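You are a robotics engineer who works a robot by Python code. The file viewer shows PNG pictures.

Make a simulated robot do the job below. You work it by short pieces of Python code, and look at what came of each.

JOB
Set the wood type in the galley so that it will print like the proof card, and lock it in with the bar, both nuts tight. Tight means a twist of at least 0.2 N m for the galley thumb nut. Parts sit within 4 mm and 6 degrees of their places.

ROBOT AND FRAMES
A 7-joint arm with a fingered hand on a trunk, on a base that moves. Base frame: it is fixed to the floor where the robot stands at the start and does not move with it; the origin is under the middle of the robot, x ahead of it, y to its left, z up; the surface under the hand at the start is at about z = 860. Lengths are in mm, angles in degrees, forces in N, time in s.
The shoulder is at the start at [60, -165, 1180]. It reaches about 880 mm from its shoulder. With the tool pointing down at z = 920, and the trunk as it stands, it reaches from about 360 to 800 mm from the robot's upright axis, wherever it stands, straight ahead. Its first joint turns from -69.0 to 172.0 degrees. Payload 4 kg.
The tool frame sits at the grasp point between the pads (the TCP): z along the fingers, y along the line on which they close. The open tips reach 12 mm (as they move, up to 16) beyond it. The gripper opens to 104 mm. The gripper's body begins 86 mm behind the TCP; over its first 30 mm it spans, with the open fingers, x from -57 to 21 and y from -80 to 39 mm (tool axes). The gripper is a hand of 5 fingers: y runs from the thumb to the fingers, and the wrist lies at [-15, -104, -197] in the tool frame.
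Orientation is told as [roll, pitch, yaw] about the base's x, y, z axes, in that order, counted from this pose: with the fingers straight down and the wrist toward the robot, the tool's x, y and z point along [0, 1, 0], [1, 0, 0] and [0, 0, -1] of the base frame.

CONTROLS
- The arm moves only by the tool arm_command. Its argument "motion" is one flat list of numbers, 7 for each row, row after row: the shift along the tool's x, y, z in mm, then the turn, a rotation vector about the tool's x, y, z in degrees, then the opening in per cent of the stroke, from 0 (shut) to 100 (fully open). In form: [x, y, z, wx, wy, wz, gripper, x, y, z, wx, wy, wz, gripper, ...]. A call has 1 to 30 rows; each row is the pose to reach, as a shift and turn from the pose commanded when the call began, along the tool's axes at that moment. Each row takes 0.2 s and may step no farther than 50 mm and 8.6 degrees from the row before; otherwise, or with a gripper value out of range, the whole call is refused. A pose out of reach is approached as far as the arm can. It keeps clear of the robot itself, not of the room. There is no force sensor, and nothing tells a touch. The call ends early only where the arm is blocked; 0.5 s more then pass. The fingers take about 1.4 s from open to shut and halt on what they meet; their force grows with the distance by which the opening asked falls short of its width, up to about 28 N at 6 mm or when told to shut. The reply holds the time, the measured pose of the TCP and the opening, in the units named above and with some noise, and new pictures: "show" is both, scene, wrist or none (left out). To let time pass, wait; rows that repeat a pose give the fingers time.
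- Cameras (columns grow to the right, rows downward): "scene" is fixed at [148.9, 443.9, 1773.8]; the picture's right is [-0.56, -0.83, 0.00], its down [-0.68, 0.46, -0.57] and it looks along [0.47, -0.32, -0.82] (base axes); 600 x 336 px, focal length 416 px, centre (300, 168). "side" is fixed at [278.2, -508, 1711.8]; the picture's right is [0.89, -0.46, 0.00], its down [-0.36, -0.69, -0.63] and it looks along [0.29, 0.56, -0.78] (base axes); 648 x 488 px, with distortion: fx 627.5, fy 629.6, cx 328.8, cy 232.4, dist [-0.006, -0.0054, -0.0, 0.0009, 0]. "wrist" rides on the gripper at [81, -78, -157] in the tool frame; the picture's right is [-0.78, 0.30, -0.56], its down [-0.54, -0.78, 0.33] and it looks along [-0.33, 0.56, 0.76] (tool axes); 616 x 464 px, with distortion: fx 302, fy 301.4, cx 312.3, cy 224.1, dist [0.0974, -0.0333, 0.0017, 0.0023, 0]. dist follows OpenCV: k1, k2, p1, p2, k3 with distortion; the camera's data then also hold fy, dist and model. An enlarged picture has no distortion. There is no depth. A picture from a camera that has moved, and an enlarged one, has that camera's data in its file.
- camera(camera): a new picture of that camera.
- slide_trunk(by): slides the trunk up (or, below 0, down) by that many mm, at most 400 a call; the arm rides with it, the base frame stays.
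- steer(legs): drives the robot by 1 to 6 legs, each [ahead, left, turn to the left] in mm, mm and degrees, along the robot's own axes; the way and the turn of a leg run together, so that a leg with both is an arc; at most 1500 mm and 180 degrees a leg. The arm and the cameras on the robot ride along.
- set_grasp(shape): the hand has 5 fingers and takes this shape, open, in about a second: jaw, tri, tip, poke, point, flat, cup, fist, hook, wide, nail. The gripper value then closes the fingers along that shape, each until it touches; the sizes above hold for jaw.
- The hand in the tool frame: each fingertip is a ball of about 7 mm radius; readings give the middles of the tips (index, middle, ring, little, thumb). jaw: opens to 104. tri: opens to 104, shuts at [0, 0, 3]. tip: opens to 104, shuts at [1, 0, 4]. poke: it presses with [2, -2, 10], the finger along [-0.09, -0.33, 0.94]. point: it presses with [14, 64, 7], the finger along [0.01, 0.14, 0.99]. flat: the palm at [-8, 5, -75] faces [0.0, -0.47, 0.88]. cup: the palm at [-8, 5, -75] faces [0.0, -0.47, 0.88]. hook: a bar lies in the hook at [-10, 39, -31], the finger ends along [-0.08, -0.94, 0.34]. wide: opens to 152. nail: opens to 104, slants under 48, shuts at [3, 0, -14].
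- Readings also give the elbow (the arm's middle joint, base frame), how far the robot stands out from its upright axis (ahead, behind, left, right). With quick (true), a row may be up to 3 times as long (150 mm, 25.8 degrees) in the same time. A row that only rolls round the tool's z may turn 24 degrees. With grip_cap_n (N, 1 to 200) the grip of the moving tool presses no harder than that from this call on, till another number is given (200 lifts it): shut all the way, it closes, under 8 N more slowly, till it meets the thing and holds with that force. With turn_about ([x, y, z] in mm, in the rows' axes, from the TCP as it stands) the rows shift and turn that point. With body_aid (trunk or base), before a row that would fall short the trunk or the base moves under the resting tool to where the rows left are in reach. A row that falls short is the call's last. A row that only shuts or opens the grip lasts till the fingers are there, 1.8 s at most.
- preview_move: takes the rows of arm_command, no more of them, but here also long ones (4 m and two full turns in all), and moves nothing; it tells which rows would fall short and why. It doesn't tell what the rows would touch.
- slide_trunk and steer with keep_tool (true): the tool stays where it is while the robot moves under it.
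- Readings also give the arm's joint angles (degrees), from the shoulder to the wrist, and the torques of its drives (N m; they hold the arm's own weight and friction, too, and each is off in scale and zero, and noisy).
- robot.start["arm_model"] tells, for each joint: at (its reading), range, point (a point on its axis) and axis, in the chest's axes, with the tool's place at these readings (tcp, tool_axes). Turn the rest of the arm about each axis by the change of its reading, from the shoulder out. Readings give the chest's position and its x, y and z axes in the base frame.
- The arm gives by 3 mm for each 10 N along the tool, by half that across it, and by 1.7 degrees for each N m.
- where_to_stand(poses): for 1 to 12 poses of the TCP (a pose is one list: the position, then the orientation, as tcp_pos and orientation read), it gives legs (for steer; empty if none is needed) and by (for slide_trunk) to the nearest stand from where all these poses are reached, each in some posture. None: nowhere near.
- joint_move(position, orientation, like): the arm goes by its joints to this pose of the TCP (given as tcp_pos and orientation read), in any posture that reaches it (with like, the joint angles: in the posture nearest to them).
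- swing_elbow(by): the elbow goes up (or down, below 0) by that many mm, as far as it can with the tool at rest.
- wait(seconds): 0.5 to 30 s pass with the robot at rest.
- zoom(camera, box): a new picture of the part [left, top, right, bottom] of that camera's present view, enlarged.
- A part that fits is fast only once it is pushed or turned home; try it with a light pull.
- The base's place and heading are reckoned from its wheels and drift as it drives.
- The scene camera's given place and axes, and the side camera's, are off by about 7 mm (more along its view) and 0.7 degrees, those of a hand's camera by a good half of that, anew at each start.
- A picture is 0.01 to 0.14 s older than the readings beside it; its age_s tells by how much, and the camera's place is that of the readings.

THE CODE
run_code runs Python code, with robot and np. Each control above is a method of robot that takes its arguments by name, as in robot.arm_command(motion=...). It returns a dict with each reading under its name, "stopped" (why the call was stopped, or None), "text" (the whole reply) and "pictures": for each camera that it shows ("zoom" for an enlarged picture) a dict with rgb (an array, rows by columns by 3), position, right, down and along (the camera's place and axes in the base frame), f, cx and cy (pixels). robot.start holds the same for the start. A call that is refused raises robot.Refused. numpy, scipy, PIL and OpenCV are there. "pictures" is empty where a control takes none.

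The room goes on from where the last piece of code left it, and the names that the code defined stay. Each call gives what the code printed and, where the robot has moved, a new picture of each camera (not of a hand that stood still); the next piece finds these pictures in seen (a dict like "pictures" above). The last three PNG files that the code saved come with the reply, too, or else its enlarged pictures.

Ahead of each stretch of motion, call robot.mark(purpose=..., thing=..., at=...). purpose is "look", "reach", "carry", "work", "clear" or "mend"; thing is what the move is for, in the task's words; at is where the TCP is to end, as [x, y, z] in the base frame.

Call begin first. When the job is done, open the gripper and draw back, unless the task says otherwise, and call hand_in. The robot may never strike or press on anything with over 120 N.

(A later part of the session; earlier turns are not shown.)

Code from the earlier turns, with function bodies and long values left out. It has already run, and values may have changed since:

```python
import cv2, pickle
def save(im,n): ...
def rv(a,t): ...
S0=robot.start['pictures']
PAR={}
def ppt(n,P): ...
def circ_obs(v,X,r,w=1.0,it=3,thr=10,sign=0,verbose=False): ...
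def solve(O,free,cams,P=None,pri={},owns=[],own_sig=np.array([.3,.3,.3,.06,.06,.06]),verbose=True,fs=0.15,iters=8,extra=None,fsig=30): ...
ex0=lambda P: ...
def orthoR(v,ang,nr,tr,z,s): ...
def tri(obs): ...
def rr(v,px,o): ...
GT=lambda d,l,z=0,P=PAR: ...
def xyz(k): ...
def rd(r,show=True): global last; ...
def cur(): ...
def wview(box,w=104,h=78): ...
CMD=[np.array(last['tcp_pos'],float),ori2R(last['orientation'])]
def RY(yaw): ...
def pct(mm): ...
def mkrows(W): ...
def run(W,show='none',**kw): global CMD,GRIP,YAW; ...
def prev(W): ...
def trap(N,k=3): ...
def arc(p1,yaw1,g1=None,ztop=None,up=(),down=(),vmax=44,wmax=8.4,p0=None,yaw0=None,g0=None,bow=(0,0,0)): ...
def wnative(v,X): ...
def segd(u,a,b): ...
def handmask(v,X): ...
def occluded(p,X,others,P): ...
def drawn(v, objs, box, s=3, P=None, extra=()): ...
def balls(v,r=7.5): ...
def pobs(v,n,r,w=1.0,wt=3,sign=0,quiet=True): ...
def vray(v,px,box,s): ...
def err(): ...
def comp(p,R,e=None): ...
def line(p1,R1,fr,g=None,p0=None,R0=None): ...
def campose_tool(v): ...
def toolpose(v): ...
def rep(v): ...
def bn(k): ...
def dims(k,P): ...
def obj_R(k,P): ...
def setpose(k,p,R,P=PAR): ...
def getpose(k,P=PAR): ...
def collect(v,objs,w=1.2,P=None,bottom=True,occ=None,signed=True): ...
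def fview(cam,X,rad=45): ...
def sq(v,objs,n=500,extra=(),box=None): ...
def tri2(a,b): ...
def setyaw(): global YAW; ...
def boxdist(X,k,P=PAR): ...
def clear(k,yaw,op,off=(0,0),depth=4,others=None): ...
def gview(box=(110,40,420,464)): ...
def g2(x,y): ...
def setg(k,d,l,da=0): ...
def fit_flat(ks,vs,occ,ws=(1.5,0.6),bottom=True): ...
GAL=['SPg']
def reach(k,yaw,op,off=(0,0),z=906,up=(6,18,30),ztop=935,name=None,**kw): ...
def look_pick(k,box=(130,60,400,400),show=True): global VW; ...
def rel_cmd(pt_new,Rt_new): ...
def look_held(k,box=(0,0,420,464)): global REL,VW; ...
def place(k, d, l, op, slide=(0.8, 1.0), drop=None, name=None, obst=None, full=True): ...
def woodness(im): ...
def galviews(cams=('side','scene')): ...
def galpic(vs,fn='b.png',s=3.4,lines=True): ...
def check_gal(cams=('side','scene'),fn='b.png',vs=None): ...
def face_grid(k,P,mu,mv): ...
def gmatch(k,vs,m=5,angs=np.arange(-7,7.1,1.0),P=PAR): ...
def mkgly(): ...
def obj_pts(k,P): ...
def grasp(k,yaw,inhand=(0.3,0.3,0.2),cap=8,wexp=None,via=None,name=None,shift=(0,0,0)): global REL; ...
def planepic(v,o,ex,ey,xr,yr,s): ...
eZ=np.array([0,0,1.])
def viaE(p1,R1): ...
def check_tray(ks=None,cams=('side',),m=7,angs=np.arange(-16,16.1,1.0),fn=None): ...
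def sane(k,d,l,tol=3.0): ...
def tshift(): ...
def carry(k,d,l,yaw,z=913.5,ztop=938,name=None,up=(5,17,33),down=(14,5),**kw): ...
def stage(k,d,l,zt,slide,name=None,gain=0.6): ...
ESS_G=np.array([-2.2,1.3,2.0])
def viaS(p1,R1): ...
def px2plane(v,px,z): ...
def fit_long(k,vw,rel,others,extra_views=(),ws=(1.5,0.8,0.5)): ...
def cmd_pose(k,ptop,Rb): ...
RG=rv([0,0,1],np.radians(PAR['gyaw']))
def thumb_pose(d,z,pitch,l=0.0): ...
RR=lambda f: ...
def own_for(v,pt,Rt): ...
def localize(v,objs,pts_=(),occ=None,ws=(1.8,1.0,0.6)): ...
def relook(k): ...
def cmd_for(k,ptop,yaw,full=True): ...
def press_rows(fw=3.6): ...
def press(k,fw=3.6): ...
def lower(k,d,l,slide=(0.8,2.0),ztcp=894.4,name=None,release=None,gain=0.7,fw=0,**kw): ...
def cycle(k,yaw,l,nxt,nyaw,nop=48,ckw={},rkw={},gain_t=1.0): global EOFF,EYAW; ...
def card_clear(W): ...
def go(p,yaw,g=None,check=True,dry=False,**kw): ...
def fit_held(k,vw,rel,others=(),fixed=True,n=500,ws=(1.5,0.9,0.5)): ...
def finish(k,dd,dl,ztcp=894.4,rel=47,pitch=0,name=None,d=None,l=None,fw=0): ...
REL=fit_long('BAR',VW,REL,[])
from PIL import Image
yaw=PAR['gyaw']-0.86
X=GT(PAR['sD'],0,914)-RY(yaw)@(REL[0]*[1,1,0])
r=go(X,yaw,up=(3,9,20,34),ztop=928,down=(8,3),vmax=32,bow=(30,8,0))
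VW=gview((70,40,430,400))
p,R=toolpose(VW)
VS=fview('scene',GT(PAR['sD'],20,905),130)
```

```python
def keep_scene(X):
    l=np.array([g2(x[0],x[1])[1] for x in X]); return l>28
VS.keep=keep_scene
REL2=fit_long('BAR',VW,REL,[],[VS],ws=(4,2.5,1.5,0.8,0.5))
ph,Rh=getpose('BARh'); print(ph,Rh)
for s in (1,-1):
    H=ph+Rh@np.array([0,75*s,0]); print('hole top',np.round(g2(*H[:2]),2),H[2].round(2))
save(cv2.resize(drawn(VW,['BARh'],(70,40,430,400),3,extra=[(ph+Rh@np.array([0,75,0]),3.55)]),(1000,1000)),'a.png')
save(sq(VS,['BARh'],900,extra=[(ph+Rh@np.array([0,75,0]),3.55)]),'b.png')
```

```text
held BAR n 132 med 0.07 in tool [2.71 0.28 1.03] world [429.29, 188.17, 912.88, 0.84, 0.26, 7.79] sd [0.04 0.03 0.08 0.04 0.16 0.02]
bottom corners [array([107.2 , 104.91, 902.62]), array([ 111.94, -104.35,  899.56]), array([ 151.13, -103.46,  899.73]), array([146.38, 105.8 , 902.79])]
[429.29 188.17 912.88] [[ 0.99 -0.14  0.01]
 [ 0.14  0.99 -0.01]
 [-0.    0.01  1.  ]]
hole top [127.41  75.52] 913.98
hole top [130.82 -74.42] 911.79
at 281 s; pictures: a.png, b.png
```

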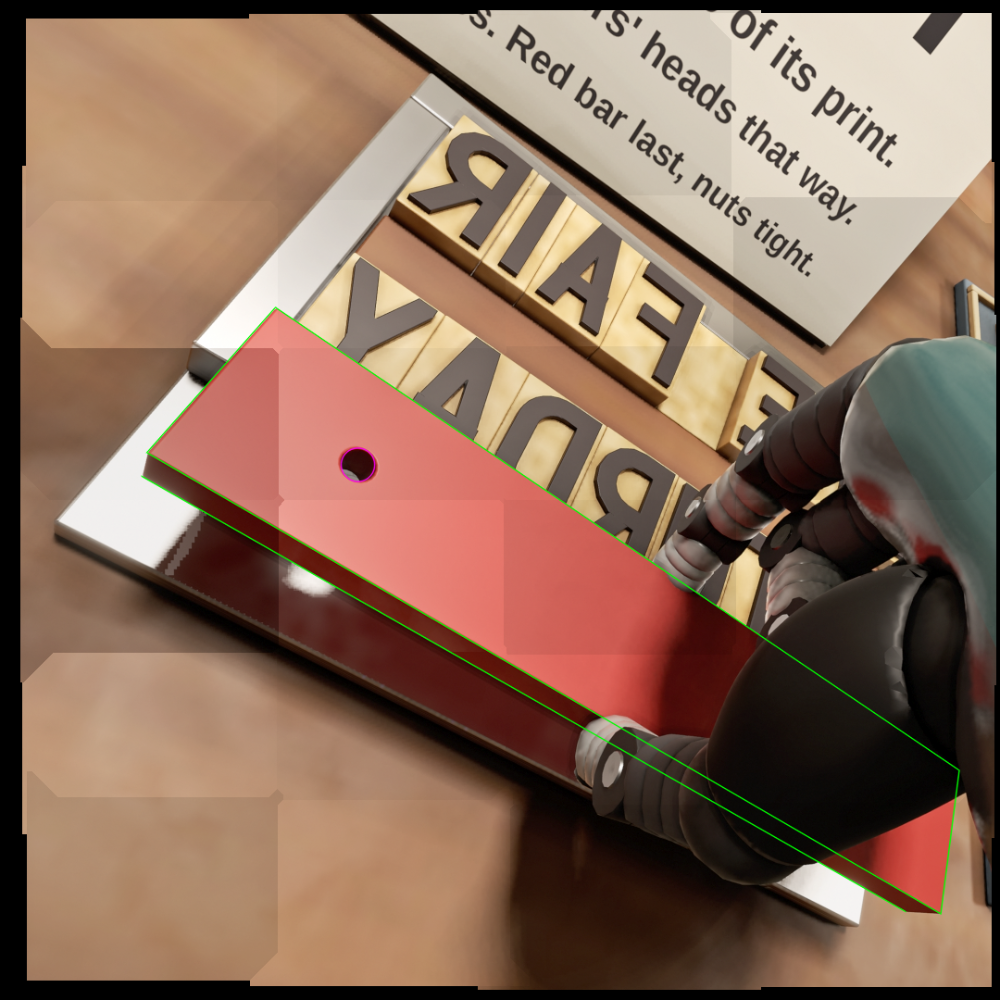

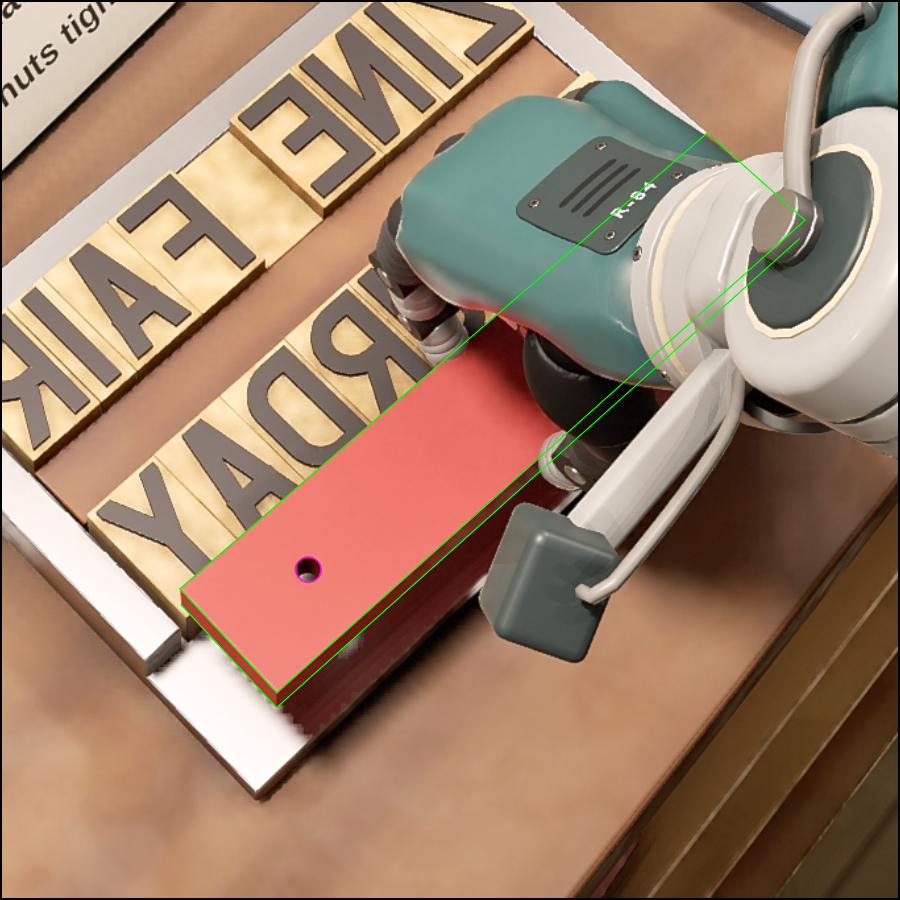

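```python
print(dims('BAR',PAR), RG)
hB=dims('BAR',PAR)[2]
REL=REL2
p1,R1=cmd_pose('BAR',GT(PAR['sD'],0,PAR['zs']+1.2+hB),RG)
e=toolpose(VW)[0]-VW.cmd[0]; print(e,p1-CMD[0])
p1=p1+0.5*(e-ESS_G)*[1,1,0.7]
W=line(p1,R1,[(.6,.3),(.95,.7),(1,.95),(1,1),(1,1)])
robot.mark(purpose='carry',thing='red locking bar',at=[float(a) for a in GT(PAR['sD'],-2.7,902.5)])
r=run(W); setyaw()
VW=gview((70,40,430,400))
p,R=toolpose(VW); setpose('BARh',p+R@REL[0],R@REL[1])
O=localize(VW,GAL+['G'],[],occ=GAL+['G','BARh']); rep(VW)
VS=fview('scene',GT(PAR['sD'],20,900),130); VS.keep=keep_scene
REL2=fit_long('BAR',VW,REL,[],[VS],ws=(2.5,1.5,0.8,0.5))
ph,Rh=getpose('BARh')
for s in (1,-1):
    H=ph+Rh@np.array([0,75*s,-hB]); print('hole bottom',np.round(g2(*H[:2]),2),H[2].round(2))
save(cv2.resize(drawn(VW,['BARh'],(70,40,430,400),3,extra=[(ph+Rh@np.array([0,75,0]),3.55),(ppt('s1',PAR),2)]),(1000,1000)),'a.png')
save(sq(VS,['BARh'],900,extra=[(ph+Rh@np.array([0,75,0]),3.55),(ppt('s1',PAR),2)]),'b.png')
```

```text
(39.19865498643537, 209.33697042982894, 11.710124110229458) [[ 0.99 -0.16  0.  ]
 [ 0.16  0.99  0.  ]
 [ 0.    0.    1.  ]]
[-3.41  0.79  2.1 ] [ 1.55 -0.3  -8.36]
t 282.5 tcp [430.6, 184.6, 906.9] [-0.5, -0.3, 9.4] err [-3.16  0.5   3.42] [0.34 0.01 0.18] w 33.1 tips [1.3, 24.0, 4.2] [1.2, -24.3, 3.1] q [  67   10 -107  121   28 -104  118] cz 1278.6
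loc n 278 in 196 med 0.109 own [ 0.23  1.36 -0.18  0.07  0.36 -0.09] sd [0.06 0.04 0.11 0.04 0.05 0.02]
tool [430.92 184.81 906.74] [-0.37 -0.01  9.45] vs cmd [-2.84  0.71  3.27] [0.42 0.32 0.23] vs reading [ 0.32  0.21 -0.16] [0.08 0.31 0.05]
held BAR n 132 med 0.05 in tool [2.61 0.22 0.87] world [430.71, 187.42, 905.86, 0.41, -0.23, 9.17] sd [0.04 0.03 0.07 0.04 0.15 0.02]
bottom corners [array([108.35, 104.36, 894.97]), array([ 108.02, -104.97,  893.49]), array([ 147.22, -105.03,  893.33]), array([147.55, 104.3 , 894.81])]
hole bottom [127.9   74.67] 894.68
hole bottom [127.67 -75.33] 893.62
at 282 s; pictures: scene, wrist, side, a.png, b.png
```

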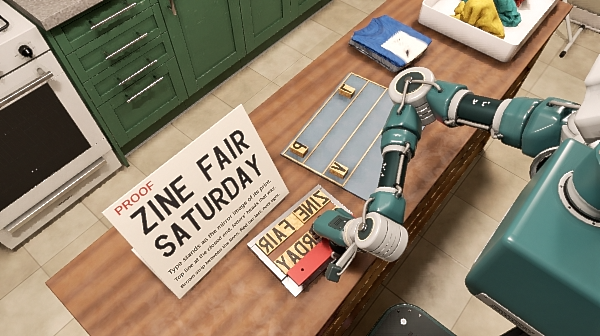

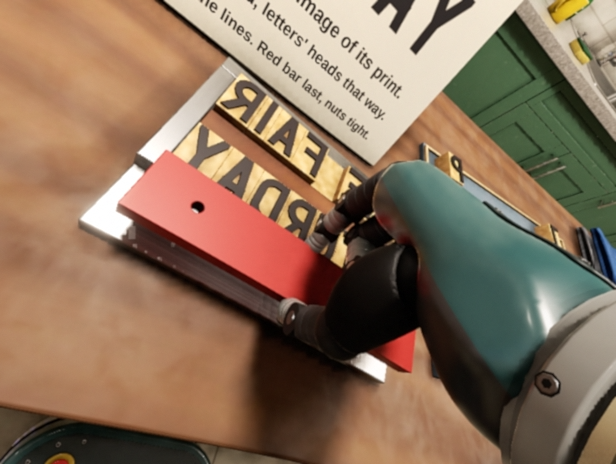

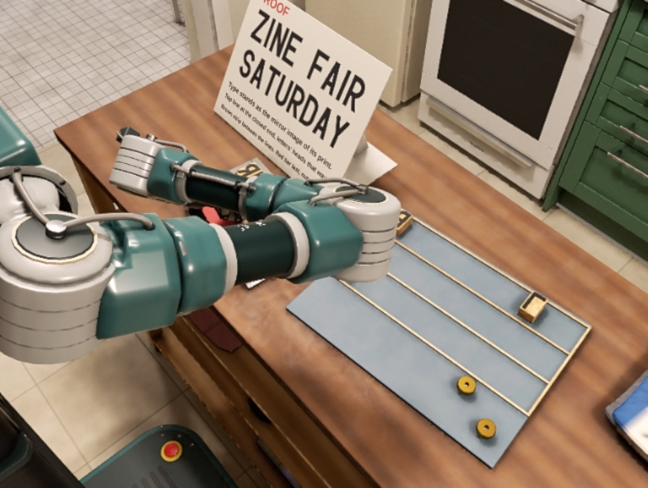

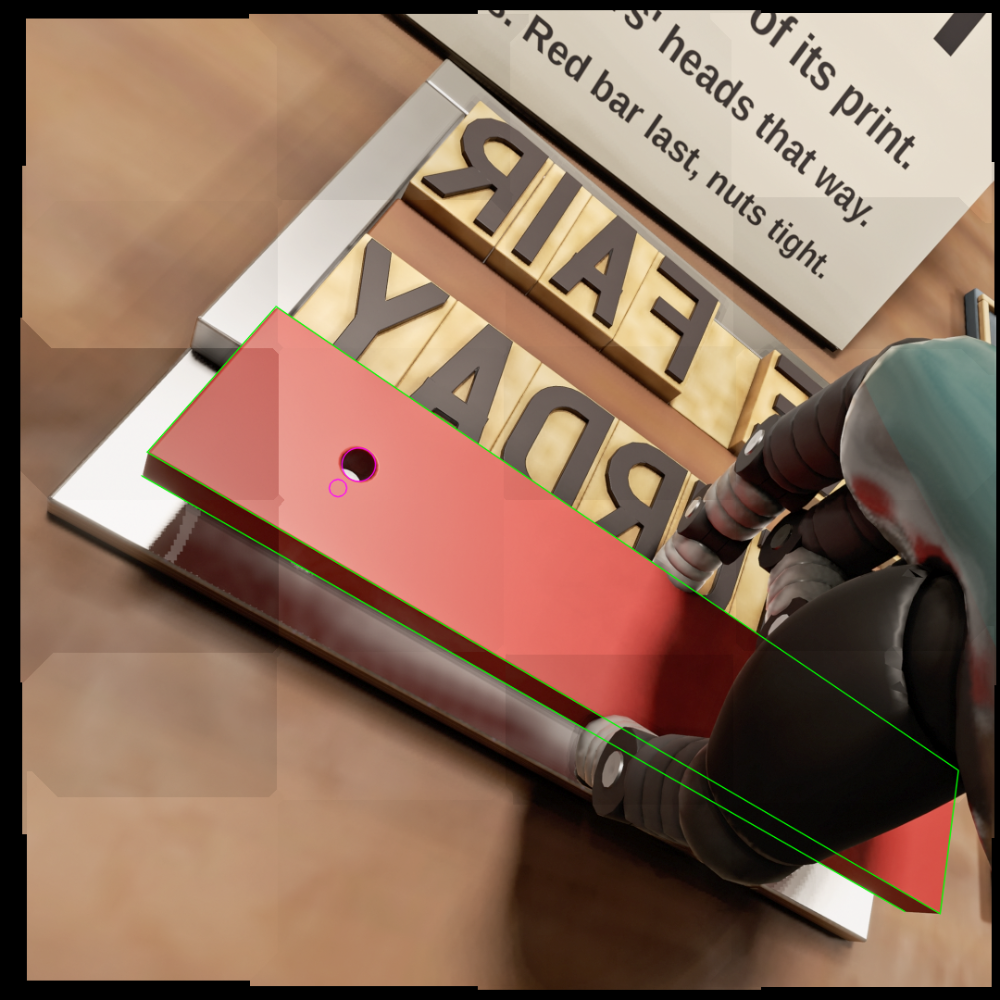

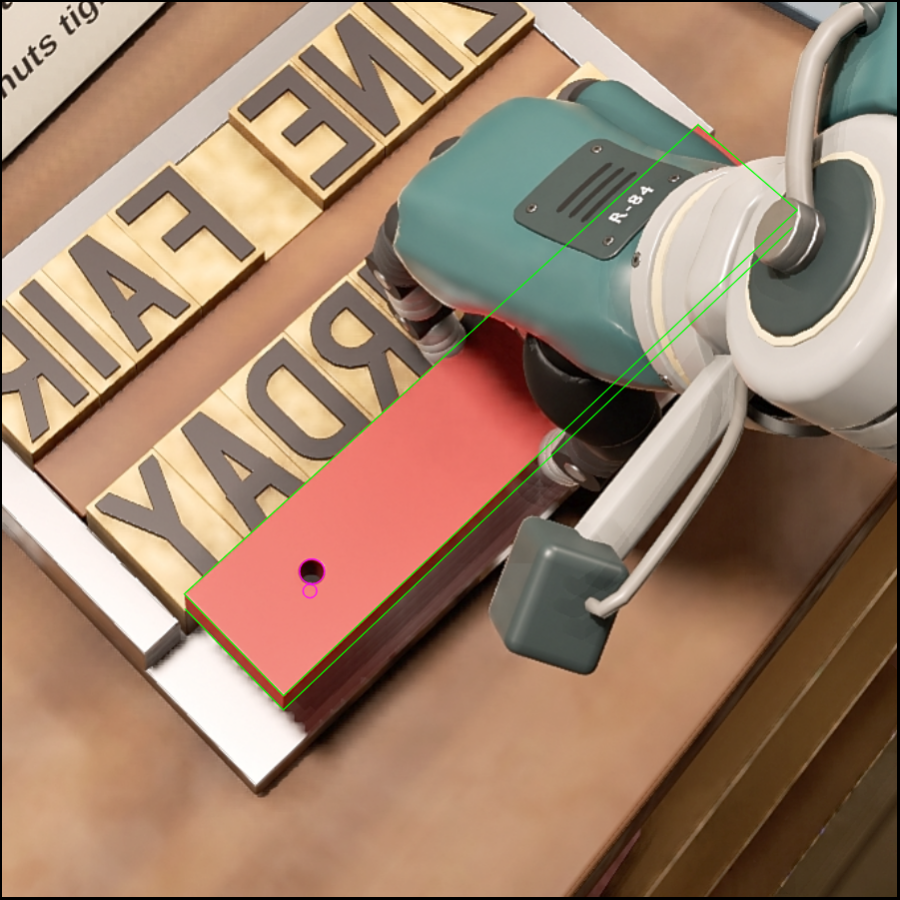

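```python
REL=REL2
p1,R1=cmd_pose('BAR',GT(PAR['sD'],0,900.5),RG); print(p1-CMD[0])
W=line(p1,R1,[(.9,.25),(1,.6),(1,.9),(1,1)])
robot.mark(purpose='carry',thing='red locking bar',at=[float(a) for a in GT(PAR['sD'],-2.7,901.4)])
r=run(W); setyaw()
VW=gview((70,40,430,400))
p,R=toolpose(VW); setpose('BARh',p+R@REL[0],R@REL[1])
O=localize(VW,GAL+['G'],[],occ=GAL+['G','BARh']); rep(VW)
VS=fview('scene',GT(PAR['sD'],20,900),130); VS.keep=keep_scene
REL2=fit_long('BAR',VW,REL,[],[VS],ws=(2.5,1.5,0.8,0.5))
ph,Rh=getpose('BARh')
for s in (1,-1):
    H=ph+Rh@np.array([0,75*s,-hB]); print('hole bottom',np.round(g2(*H[:2]),2),H[2].round(2))
save(cv2.resize(drawn(VW,['BARh'],(70,40,430,400),3,extra=[(ph+Rh@np.array([0,75,0]),3.55),(ppt('s1',PAR),2)]),(1000,1000)),'a.png')
save(sq(VS,['BARh'],900,extra=[(ph+Rh@np.array([0,75,0]),3.55),(ppt('s1',PAR),2)]),'b.png')
```

```text
[ 0.07  0.44 -5.34]
t 283.5 tcp [430.0, 184.8, 902.9] [-0.7, -0.2, 9.5] err [-3.83  0.26  4.76] [ 0.57 -0.09  0.37] w 33.0 tips [0.8, 23.4, 3.9] [1.8, -25.4, 2.7] q [  67   10 -107  120   28 -104  118] cz 1279.3
loc n 279 in 199 med 0.104 own [-0.5   0.35 -0.77  0.05  0.43 -0.11] sd [0.05 0.04 0.11 0.04 0.05 0.02]
tool [430.49 185.29 903.63] [-0.55  0.1   9.45] vs cmd [-3.34  0.75  5.49] [0.67 0.23 0.32] vs reading [0.49 0.49 0.73] [ 0.1   0.32 -0.05]
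held BAR n 132 med 0.05 in tool [ 2.75 -0.05  0.98] world [429.99, 187.98, 902.62, -0.08, -0.57, 8.8] sd [0.04 0.03 0.08 0.04 0.15 0.02]
bottom corners [array([108.21, 104.81, 890.96]), array([ 109.27, -104.53,  891.25]), array([ 148.46, -104.33,  890.87]), array([147.41, 105.  , 890.57])]
hole bottom [127.96  75.24] 890.81
hole bottom [128.71 -74.76] 891.02
at 284 s; pictures: scene, wrist, side, a.png, b.png
```

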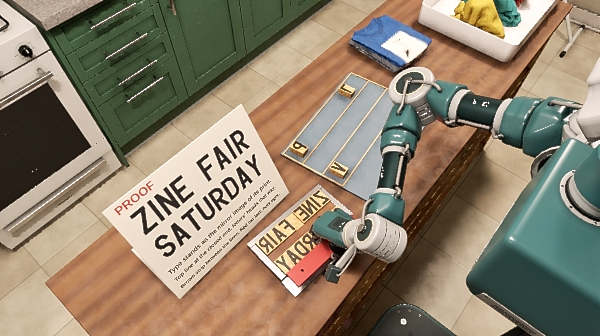

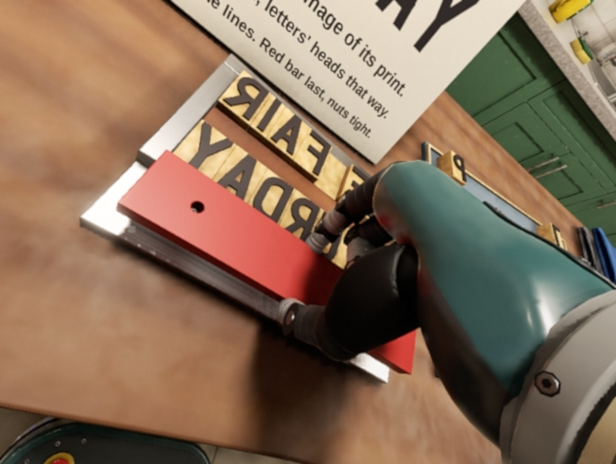

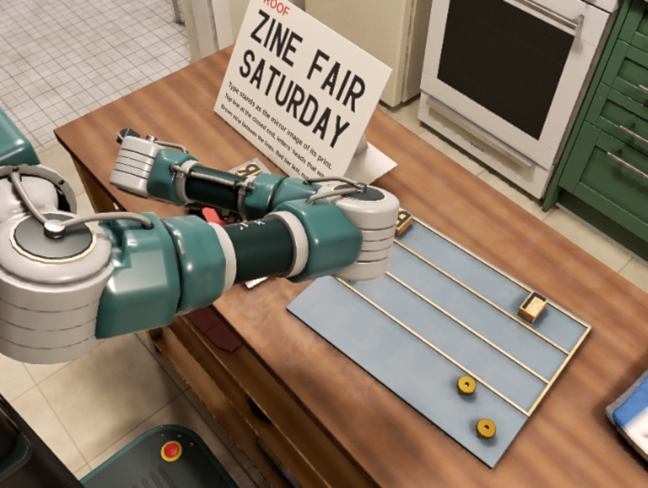

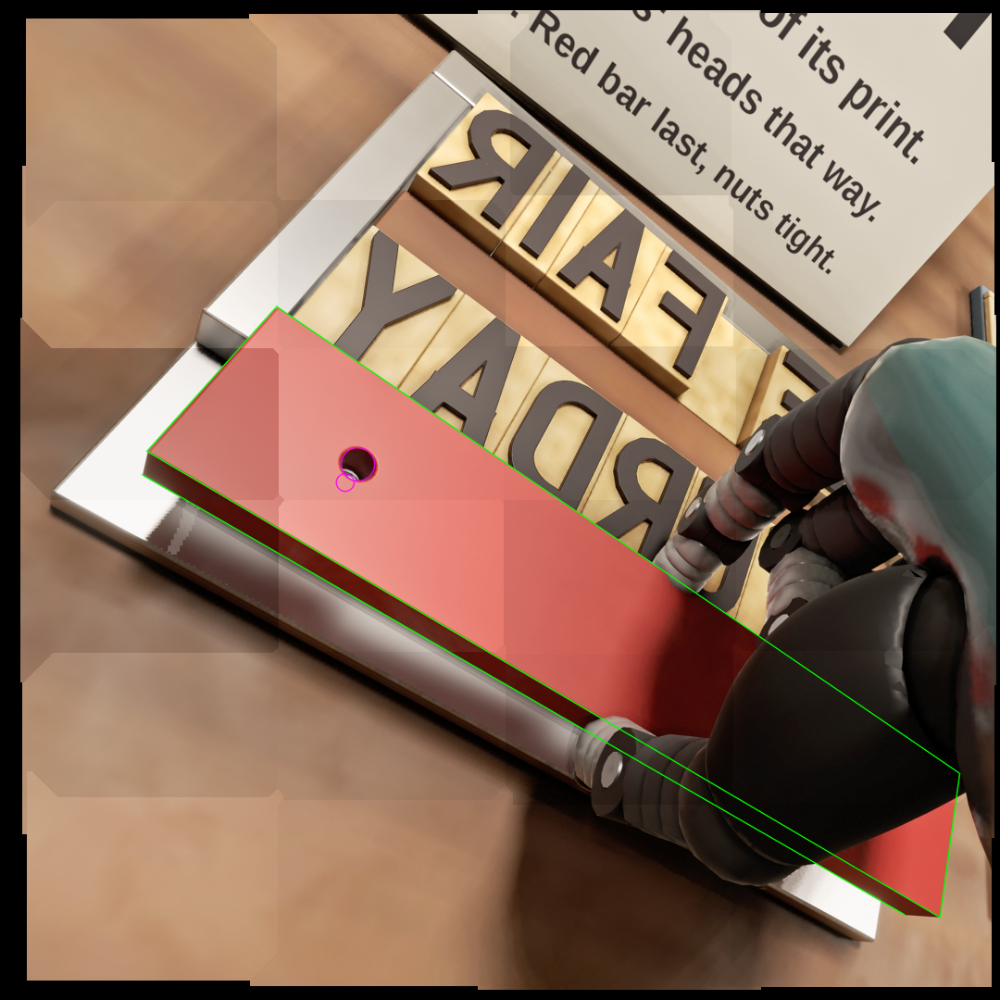

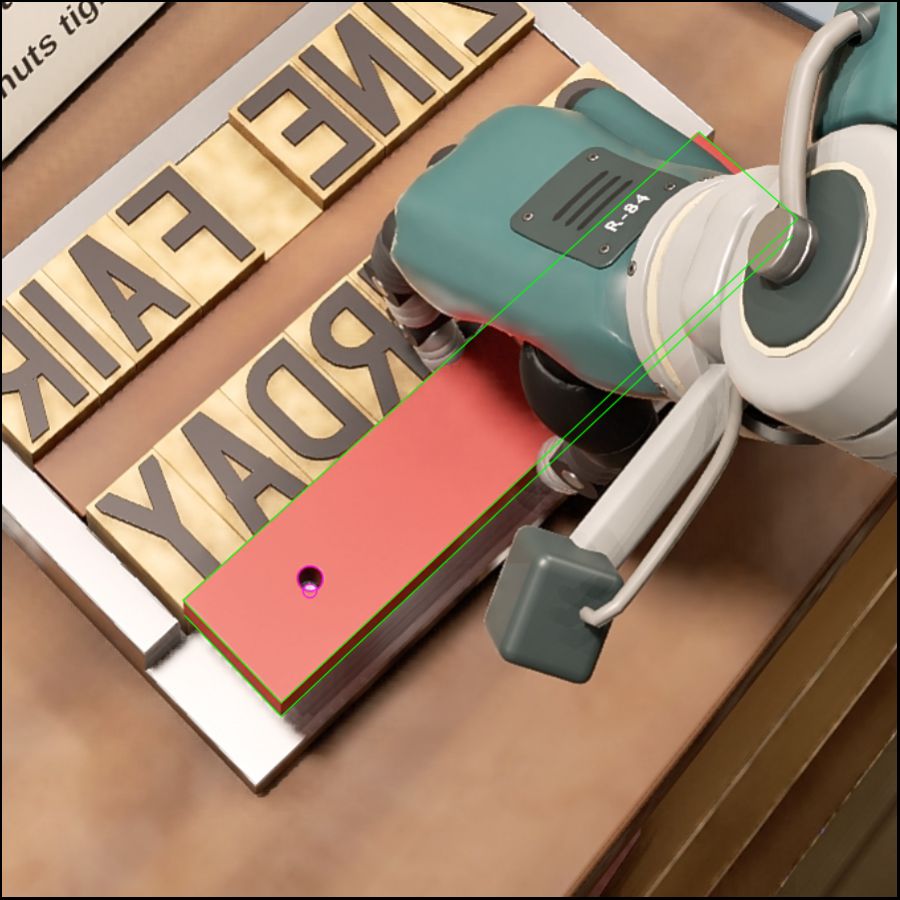

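```python
H1=ph+Rh@np.array([0,75,0]); H2=ph+Rh@np.array([0,-75,0])
v1=fview('scene',H1,14); v2=fview('scene',GT(110,-100,900),25); v3=fview('side',GT(128,0,900),120)
def wbox(v,X,r):
    p,R=v.pose(); c=R.T@(X-p); u=np.array([c[0]/c[2]*302+S0['wrist']['cx'],c[1]/c[2]*302+S0['wrist']['cy']]); rr=r*302/c[2]; return (u[0]-rr,u[1]-rr,u[0]+rr,u[1]+rr)
a=sq(v1,[],500); b=sq(v2,['BARh'],500); c=sq(VW,[],500,box=wbox(VW,H1,12)); d=sq(VW,['BARh'],500,box=wbox(VW,ph+Rh@np.array([-20,-100,0]),30))
save(np.vstack([np.hstack([a,b]),np.hstack([c,d])]),'a.png')
save(sq(v3,['BARh'],900),'b.png')
for v in (VW,VS,v1):
    o=circ_obs(v,H1,3.55,0.8)
    if o: print(v.cam,np.round(g2(*o[1][:2]),2),o[2],o[3])
print(last['text'])
```

```text
wrist [127.92  75.07] 3.539266696722723 0.06888979818002094
scene [128.06  75.4 ] 3.561641162385542 0.05402092079720777
scene [128.06  75.41] 3.553427496086197 0.05449265352684729
t: 283.5
tcp_pos: [430.0, 184.8, 902.9]
orientation: [-0.7, -0.2, 9.5]
gripper_width: 33.0
shape: tip
fingertips: [[0.8, 23.4, 3.9], [-7.2, -3.1, -58.7], [-25.2, -4.7, -66.3], [-37.1, -7.2, -70.2], [1.8, -25.4, 2.7]]
joint angles: [67.1, 10.0, -107.2, 119.9, 27.6, -103.5, 117.7]
joint torques: [8.05, -0.64, 3.51, 3.65, 0.08, -0.09, 0.08]
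elbow: [517.2, -98.1, 1143.0]
joints allow a turn about the tool's z of: [60.0, -100.0]
trunk travel left (down, up): [-775.0, 135.0]
robot x, y, heading: [103.3, 8.4, 14.9]
stands out: [449.0, 240.0, 240.0, 278.0]
chest position: [108.9, 4.3, 1279.3]
chest axes: [[0.9671, 0.2545, -0.0018], [-0.2545, 0.9671, 0.0011], [0.002, -0.0006, 1.0]]
at 284 s; pictures: a.png, b.png
```

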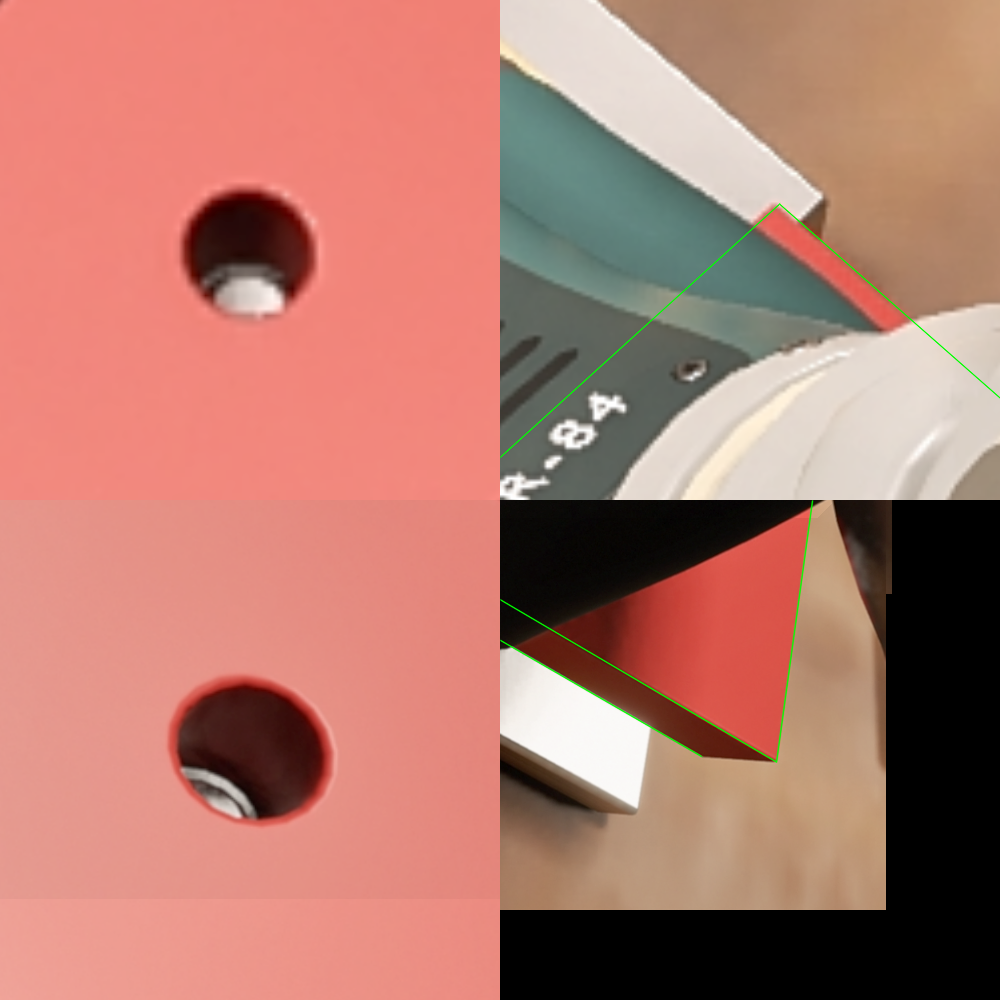

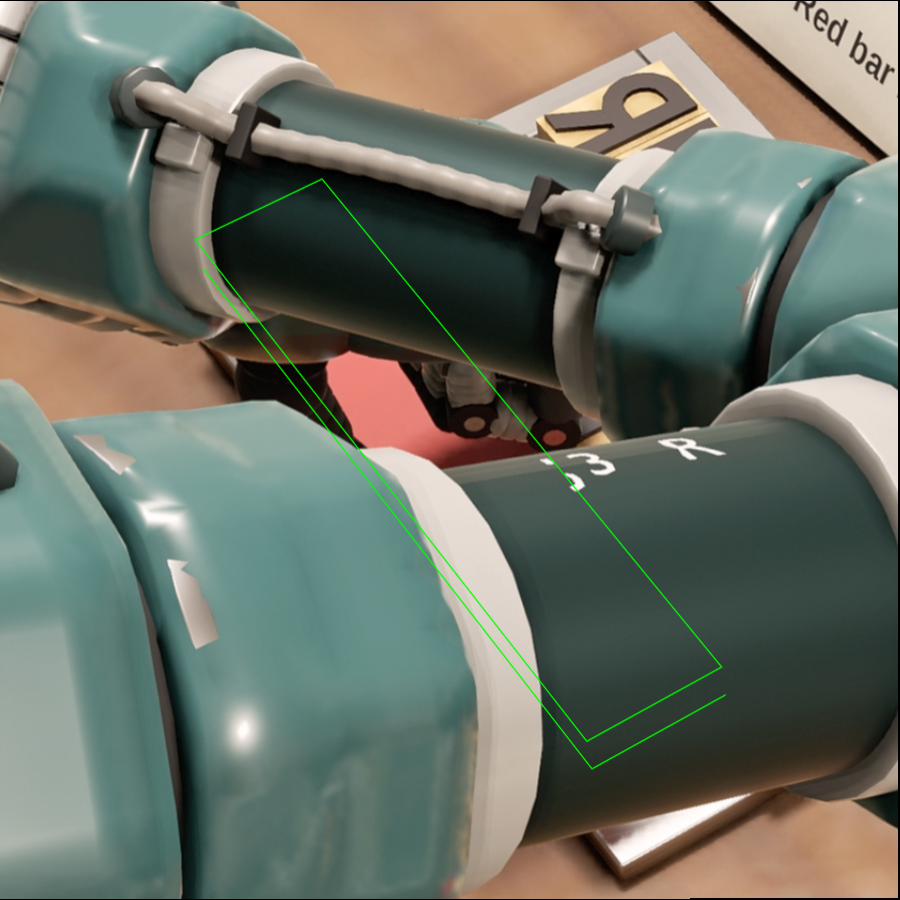

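```python
def barcheck(pic=True):
    global VW,VS,REL,ph,Rh
    VW=gview((70,40,430,400))
    p,R=toolpose(VW); setpose('BARh',p+R@REL[0],R@REL[1])
    O=localize(VW,GAL+['G'],[],occ=GAL+['G','BARh']); rep(VW)
    VS=fview('scene',GT(PAR['sD'],0,895),130); VS.keep=keep_scene
    REL=fit_long('BAR',VW,REL,[],[VS],ws=(2.5,1.5,0.8,0.5))
    ph,Rh=getpose('BARh')
    for s in (1,-1):
        H=ph+Rh@np.array([0,75*s,-hB]); print('hole bottom',np.round(g2(*H[:2]),2),H[2].round(2))
    if pic:
        save(cv2.resize(drawn(VW,['BARh'],(70,40,430,400),3),(900,900)),'a.png'); save(sq(VS,['BARh'],900),'b.png')
REL=REL2
p1=CMD[0]+GT(-0.7,-0.2)-GT(0,0)+[0,0,-0.6]; R1=rv(eZ,np.radians(0.3))@CMD[1]
robot.mark(purpose='work',thing='red locking bar',at=[float(a) for a in GT(PAR['sD'],-2.7,901.2)])
r=run(line(p1,R1,[.6,1,1])); setyaw(); print(r['joint torques'])
barcheck()
```

```text
t 284.4 tcp [431.1, 185.5, 903.0] [-0.8, -0.2, 9.5] err [-3.45  1.05  5.46] [ 0.47 -0.1   0.07] w 32.8 tips [0.6, 23.4, 3.3] [1.8, -25.4, 2.7] q [  67   10 -107  120   28 -103  118] cz 1279.2
[8.26, -0.39, 3.98, 2.76, -0.24, -0.1, 0.16]
loc n 284 in 176 med 0.129 own [ 1.63  0.3   0.5  -0.25  0.1  -0.36] sd [0.06 0.04 0.09 0.04 0.04 0.02]
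tool [431.41 185.88 902.85] [-1.05 -0.05  9.26] vs cmd [-3.14  1.43  5.32] [ 0.2   0.   -0.17] vs reading [ 0.31  0.38 -0.15] [-0.27  0.11 -0.24]
held BAR n 132 med 0.06 in tool [ 2.44 -0.82  0.12] world [430.21, 188.15, 902.69, 0.2, -0.53, 8.78] sd [0.04 0.03 0.08 0.04 0.16 0.02]
bottom corners [array([107.95, 104.99, 891.53]), array([ 109.06, -104.35,  890.79]), array([ 148.26, -104.14,  890.43]), array([147.15, 105.2 , 891.17])]
hole bottom [127.71  75.42] 891.24
hole bottom [128.5  -74.57] 890.72
at 284 s; pictures: scene, wrist, side, a.png, b.png
```

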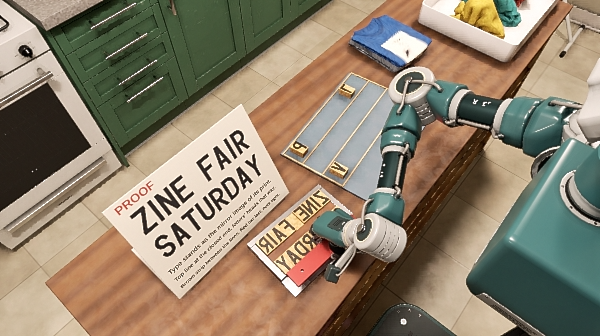

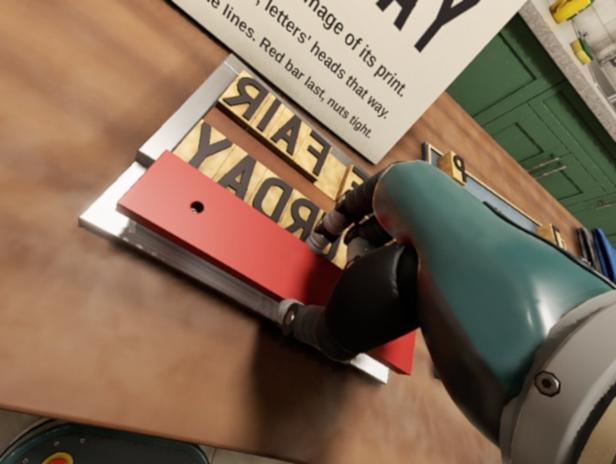

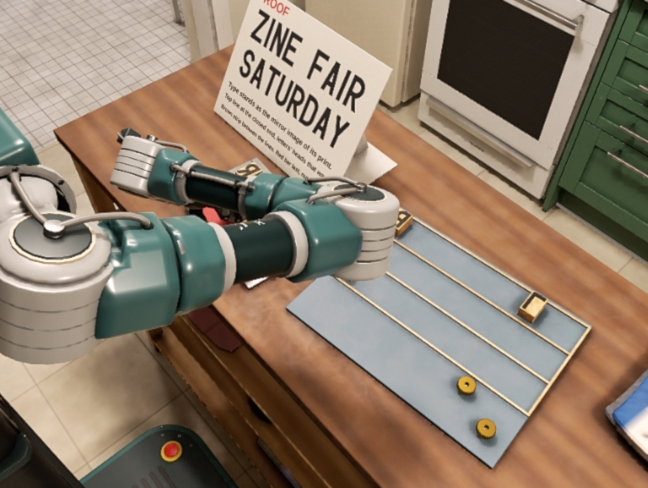

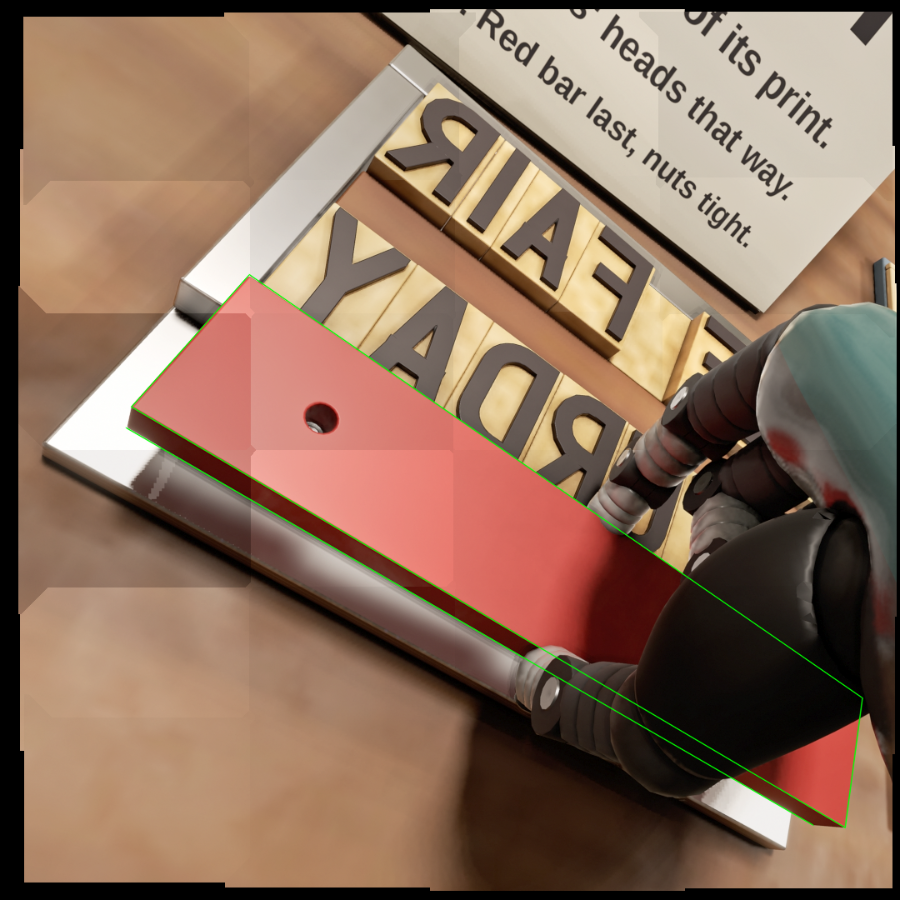

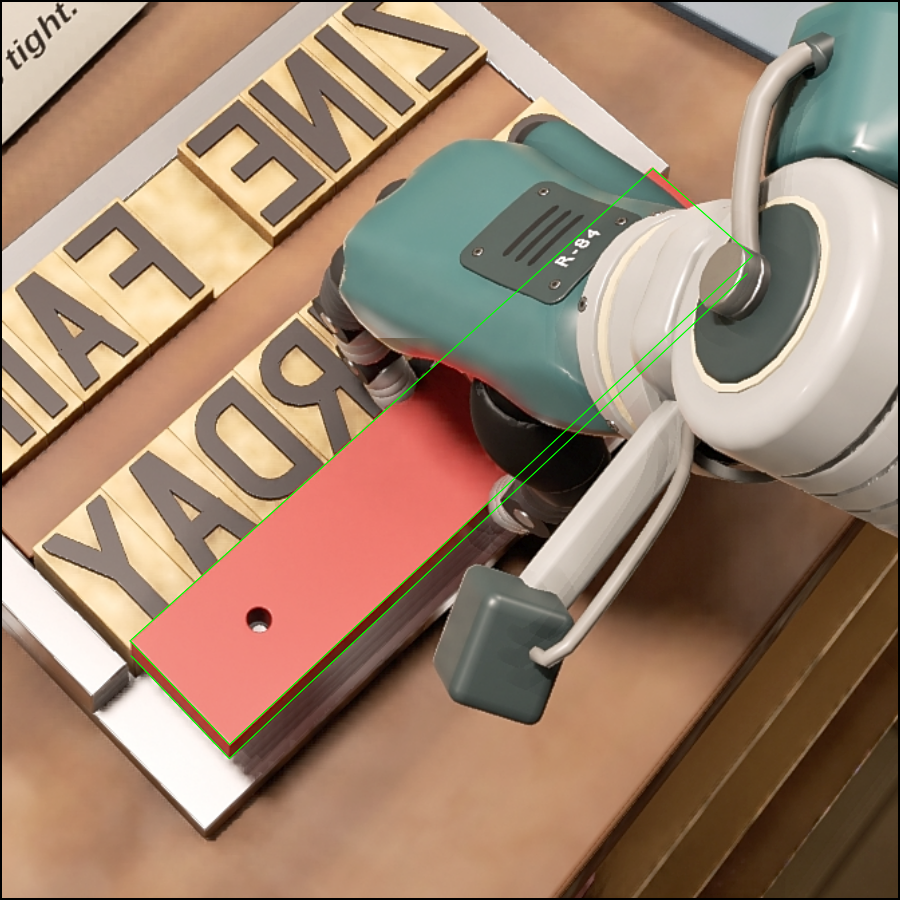

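```python
p1=CMD[0]+GT(0,-1.3)-GT(0,0)+[0,0,-1.5]
robot.mark(purpose='work',thing='red locking bar',at=[float(a) for a in GT(PAR['sD'],-2.7,901.0)])
r=run(line(p1,CMD[1],[(.6,.2),(1,.7),1,1])); setyaw(); print(r['joint torques'])
barcheck()
```

```text
t 285.4 tcp [432.2, 186.5, 902.5] [-0.8, -0.2, 9.8] err [-2.56  3.33  6.46] [ 0.47 -0.1   0.37] w 31.8 tips [-0.4, 22.9, 2.4] [1.1, -25.0, 2.6] q [  67   10 -107  120   27 -103  117] cz 1280.0
[8.37, 1.56, 2.96, 2.6, 0.04, -0.4, 0.05]
loc n 277 in 193 med 0.116 own [ 1.13 -1.69  0.01  0.03  0.37 -0.29] sd [0.06 0.04 0.11 0.04 0.05 0.02]
tool [431.39 185.71 903.21] [-0.6   0.02  9.59] vs cmd [-3.37  2.54  7.17] [0.63 0.14 0.15] vs reading [-0.81 -0.79  0.71] [ 0.16  0.25 -0.21]
held BAR n 132 med 0.03 in tool [ 1.95 -0.7   0.75] world [430.37, 187.51, 902.44, 0.04, -1.05, 8.64] sd [0.04 0.03 0.07 0.04 0.15 0.02]
bottom corners [array([107.53, 104.25, 891.16]), array([ 109.14, -105.09,  891.02]), array([ 148.33, -104.78,  890.31]), array([146.73, 104.55, 890.45])]
hole bottom [127.36  74.73] 890.78
hole bottom [128.51 -75.27] 890.68
at 285 s; pictures: scene, wrist, side, a.png, b.png
```

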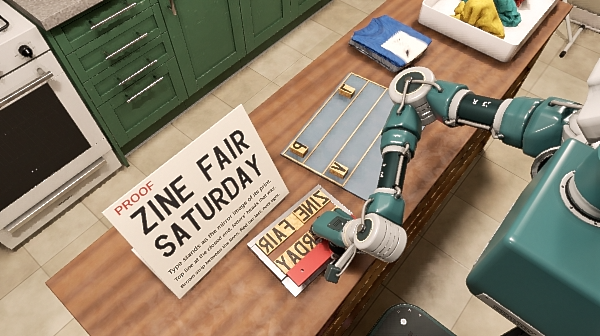

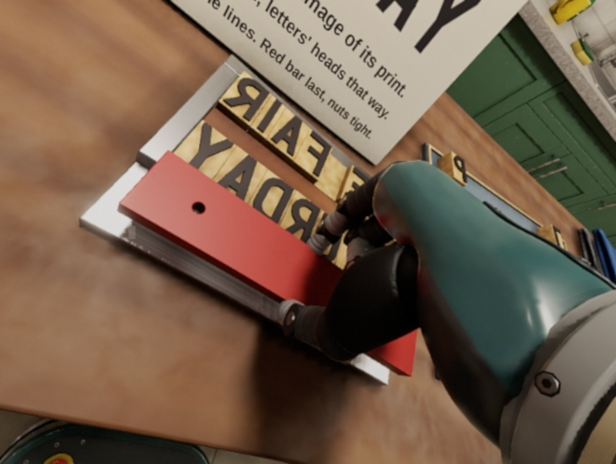

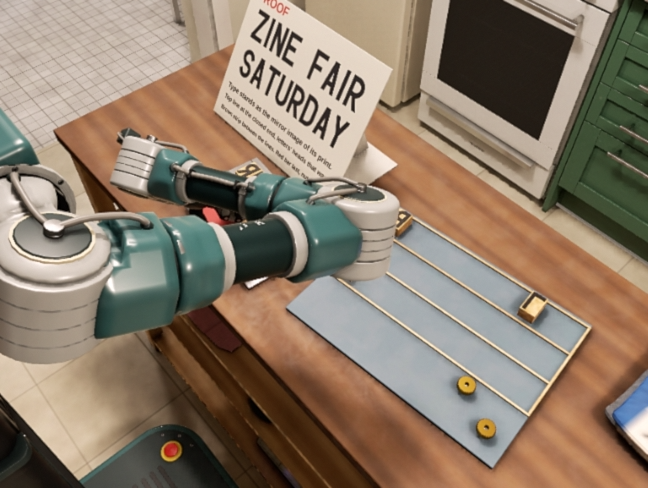

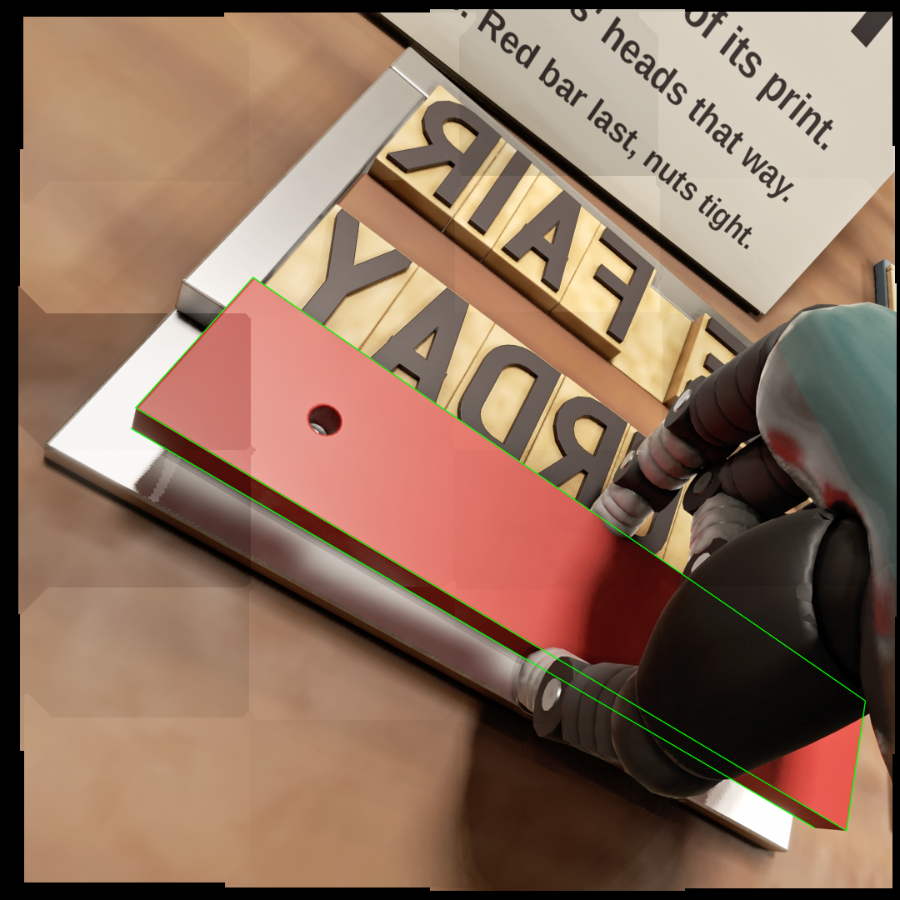

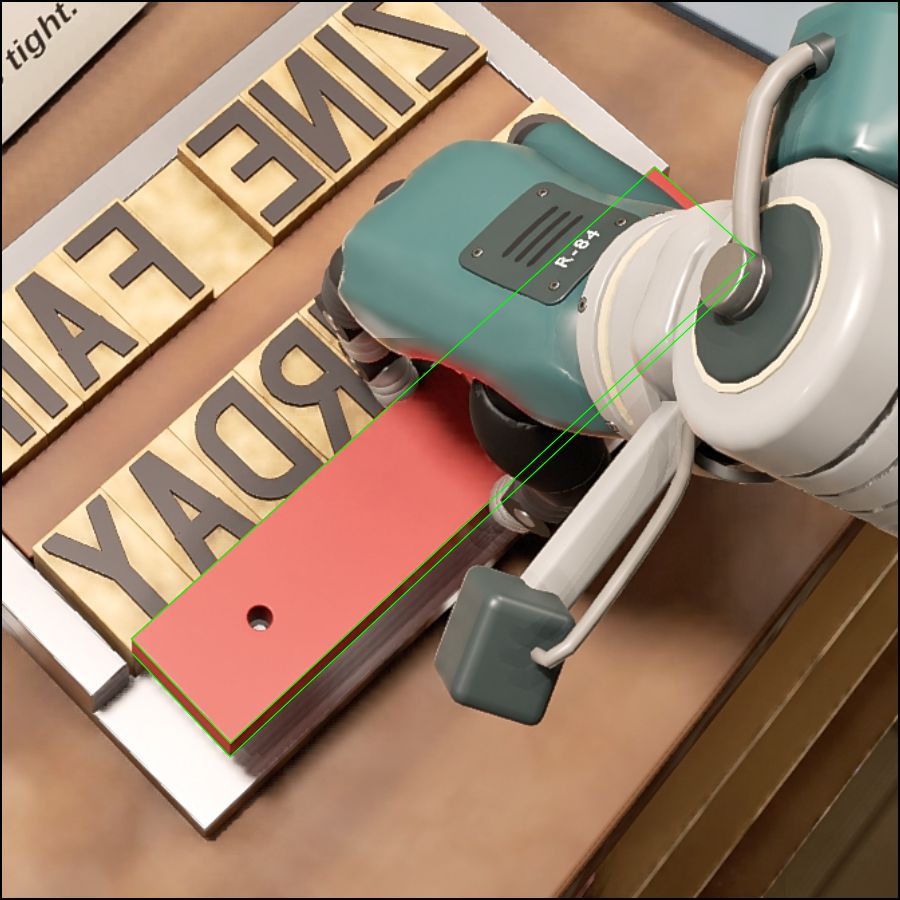

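```python
p1=CMD[0]+GT(0.2,0.9)-GT(0,0)+[0,0,3.4]; R1=CMD[1]
robot.mark(purpose='carry',thing='red locking bar',at=[float(a) for a in GT(PAR['sD'],-2.7,903.5)])
W=line(p1,R1,[.6,1,1])+[(p1,R1,pct(50))]+[(p1+[0,0,1.5],R1,pct(52))]
r=run(W); setyaw(); print(r['joint torques'])
VS=fview('scene',GT(PAR['sD'],0,885),130); VW=gview((70,40,430,400))
save(cv2.resize(drawn(VW,[],(70,40,430,400),3),(900,900)),'a.png'); save(sq(VS,[],900),'b.png')
```

```text
t 287.6 tcp [432.7, 186.1, 902.8] [-1.1, 0.1, 9.5] err [-1.72  2.08  1.86] [0.12 0.14 0.07] w 58.3 tips [-0.2, 38.3, 4.2] [1.2, -34.2, 2.6] q [  67   10 -107  120   28 -104  117] cz 1280.7
[8.56, -0.72, 4.38, 4.25, -0.53, -0.06, 0.15]
at 288 s; pictures: scene, wrist, side, a.png, b.png
```

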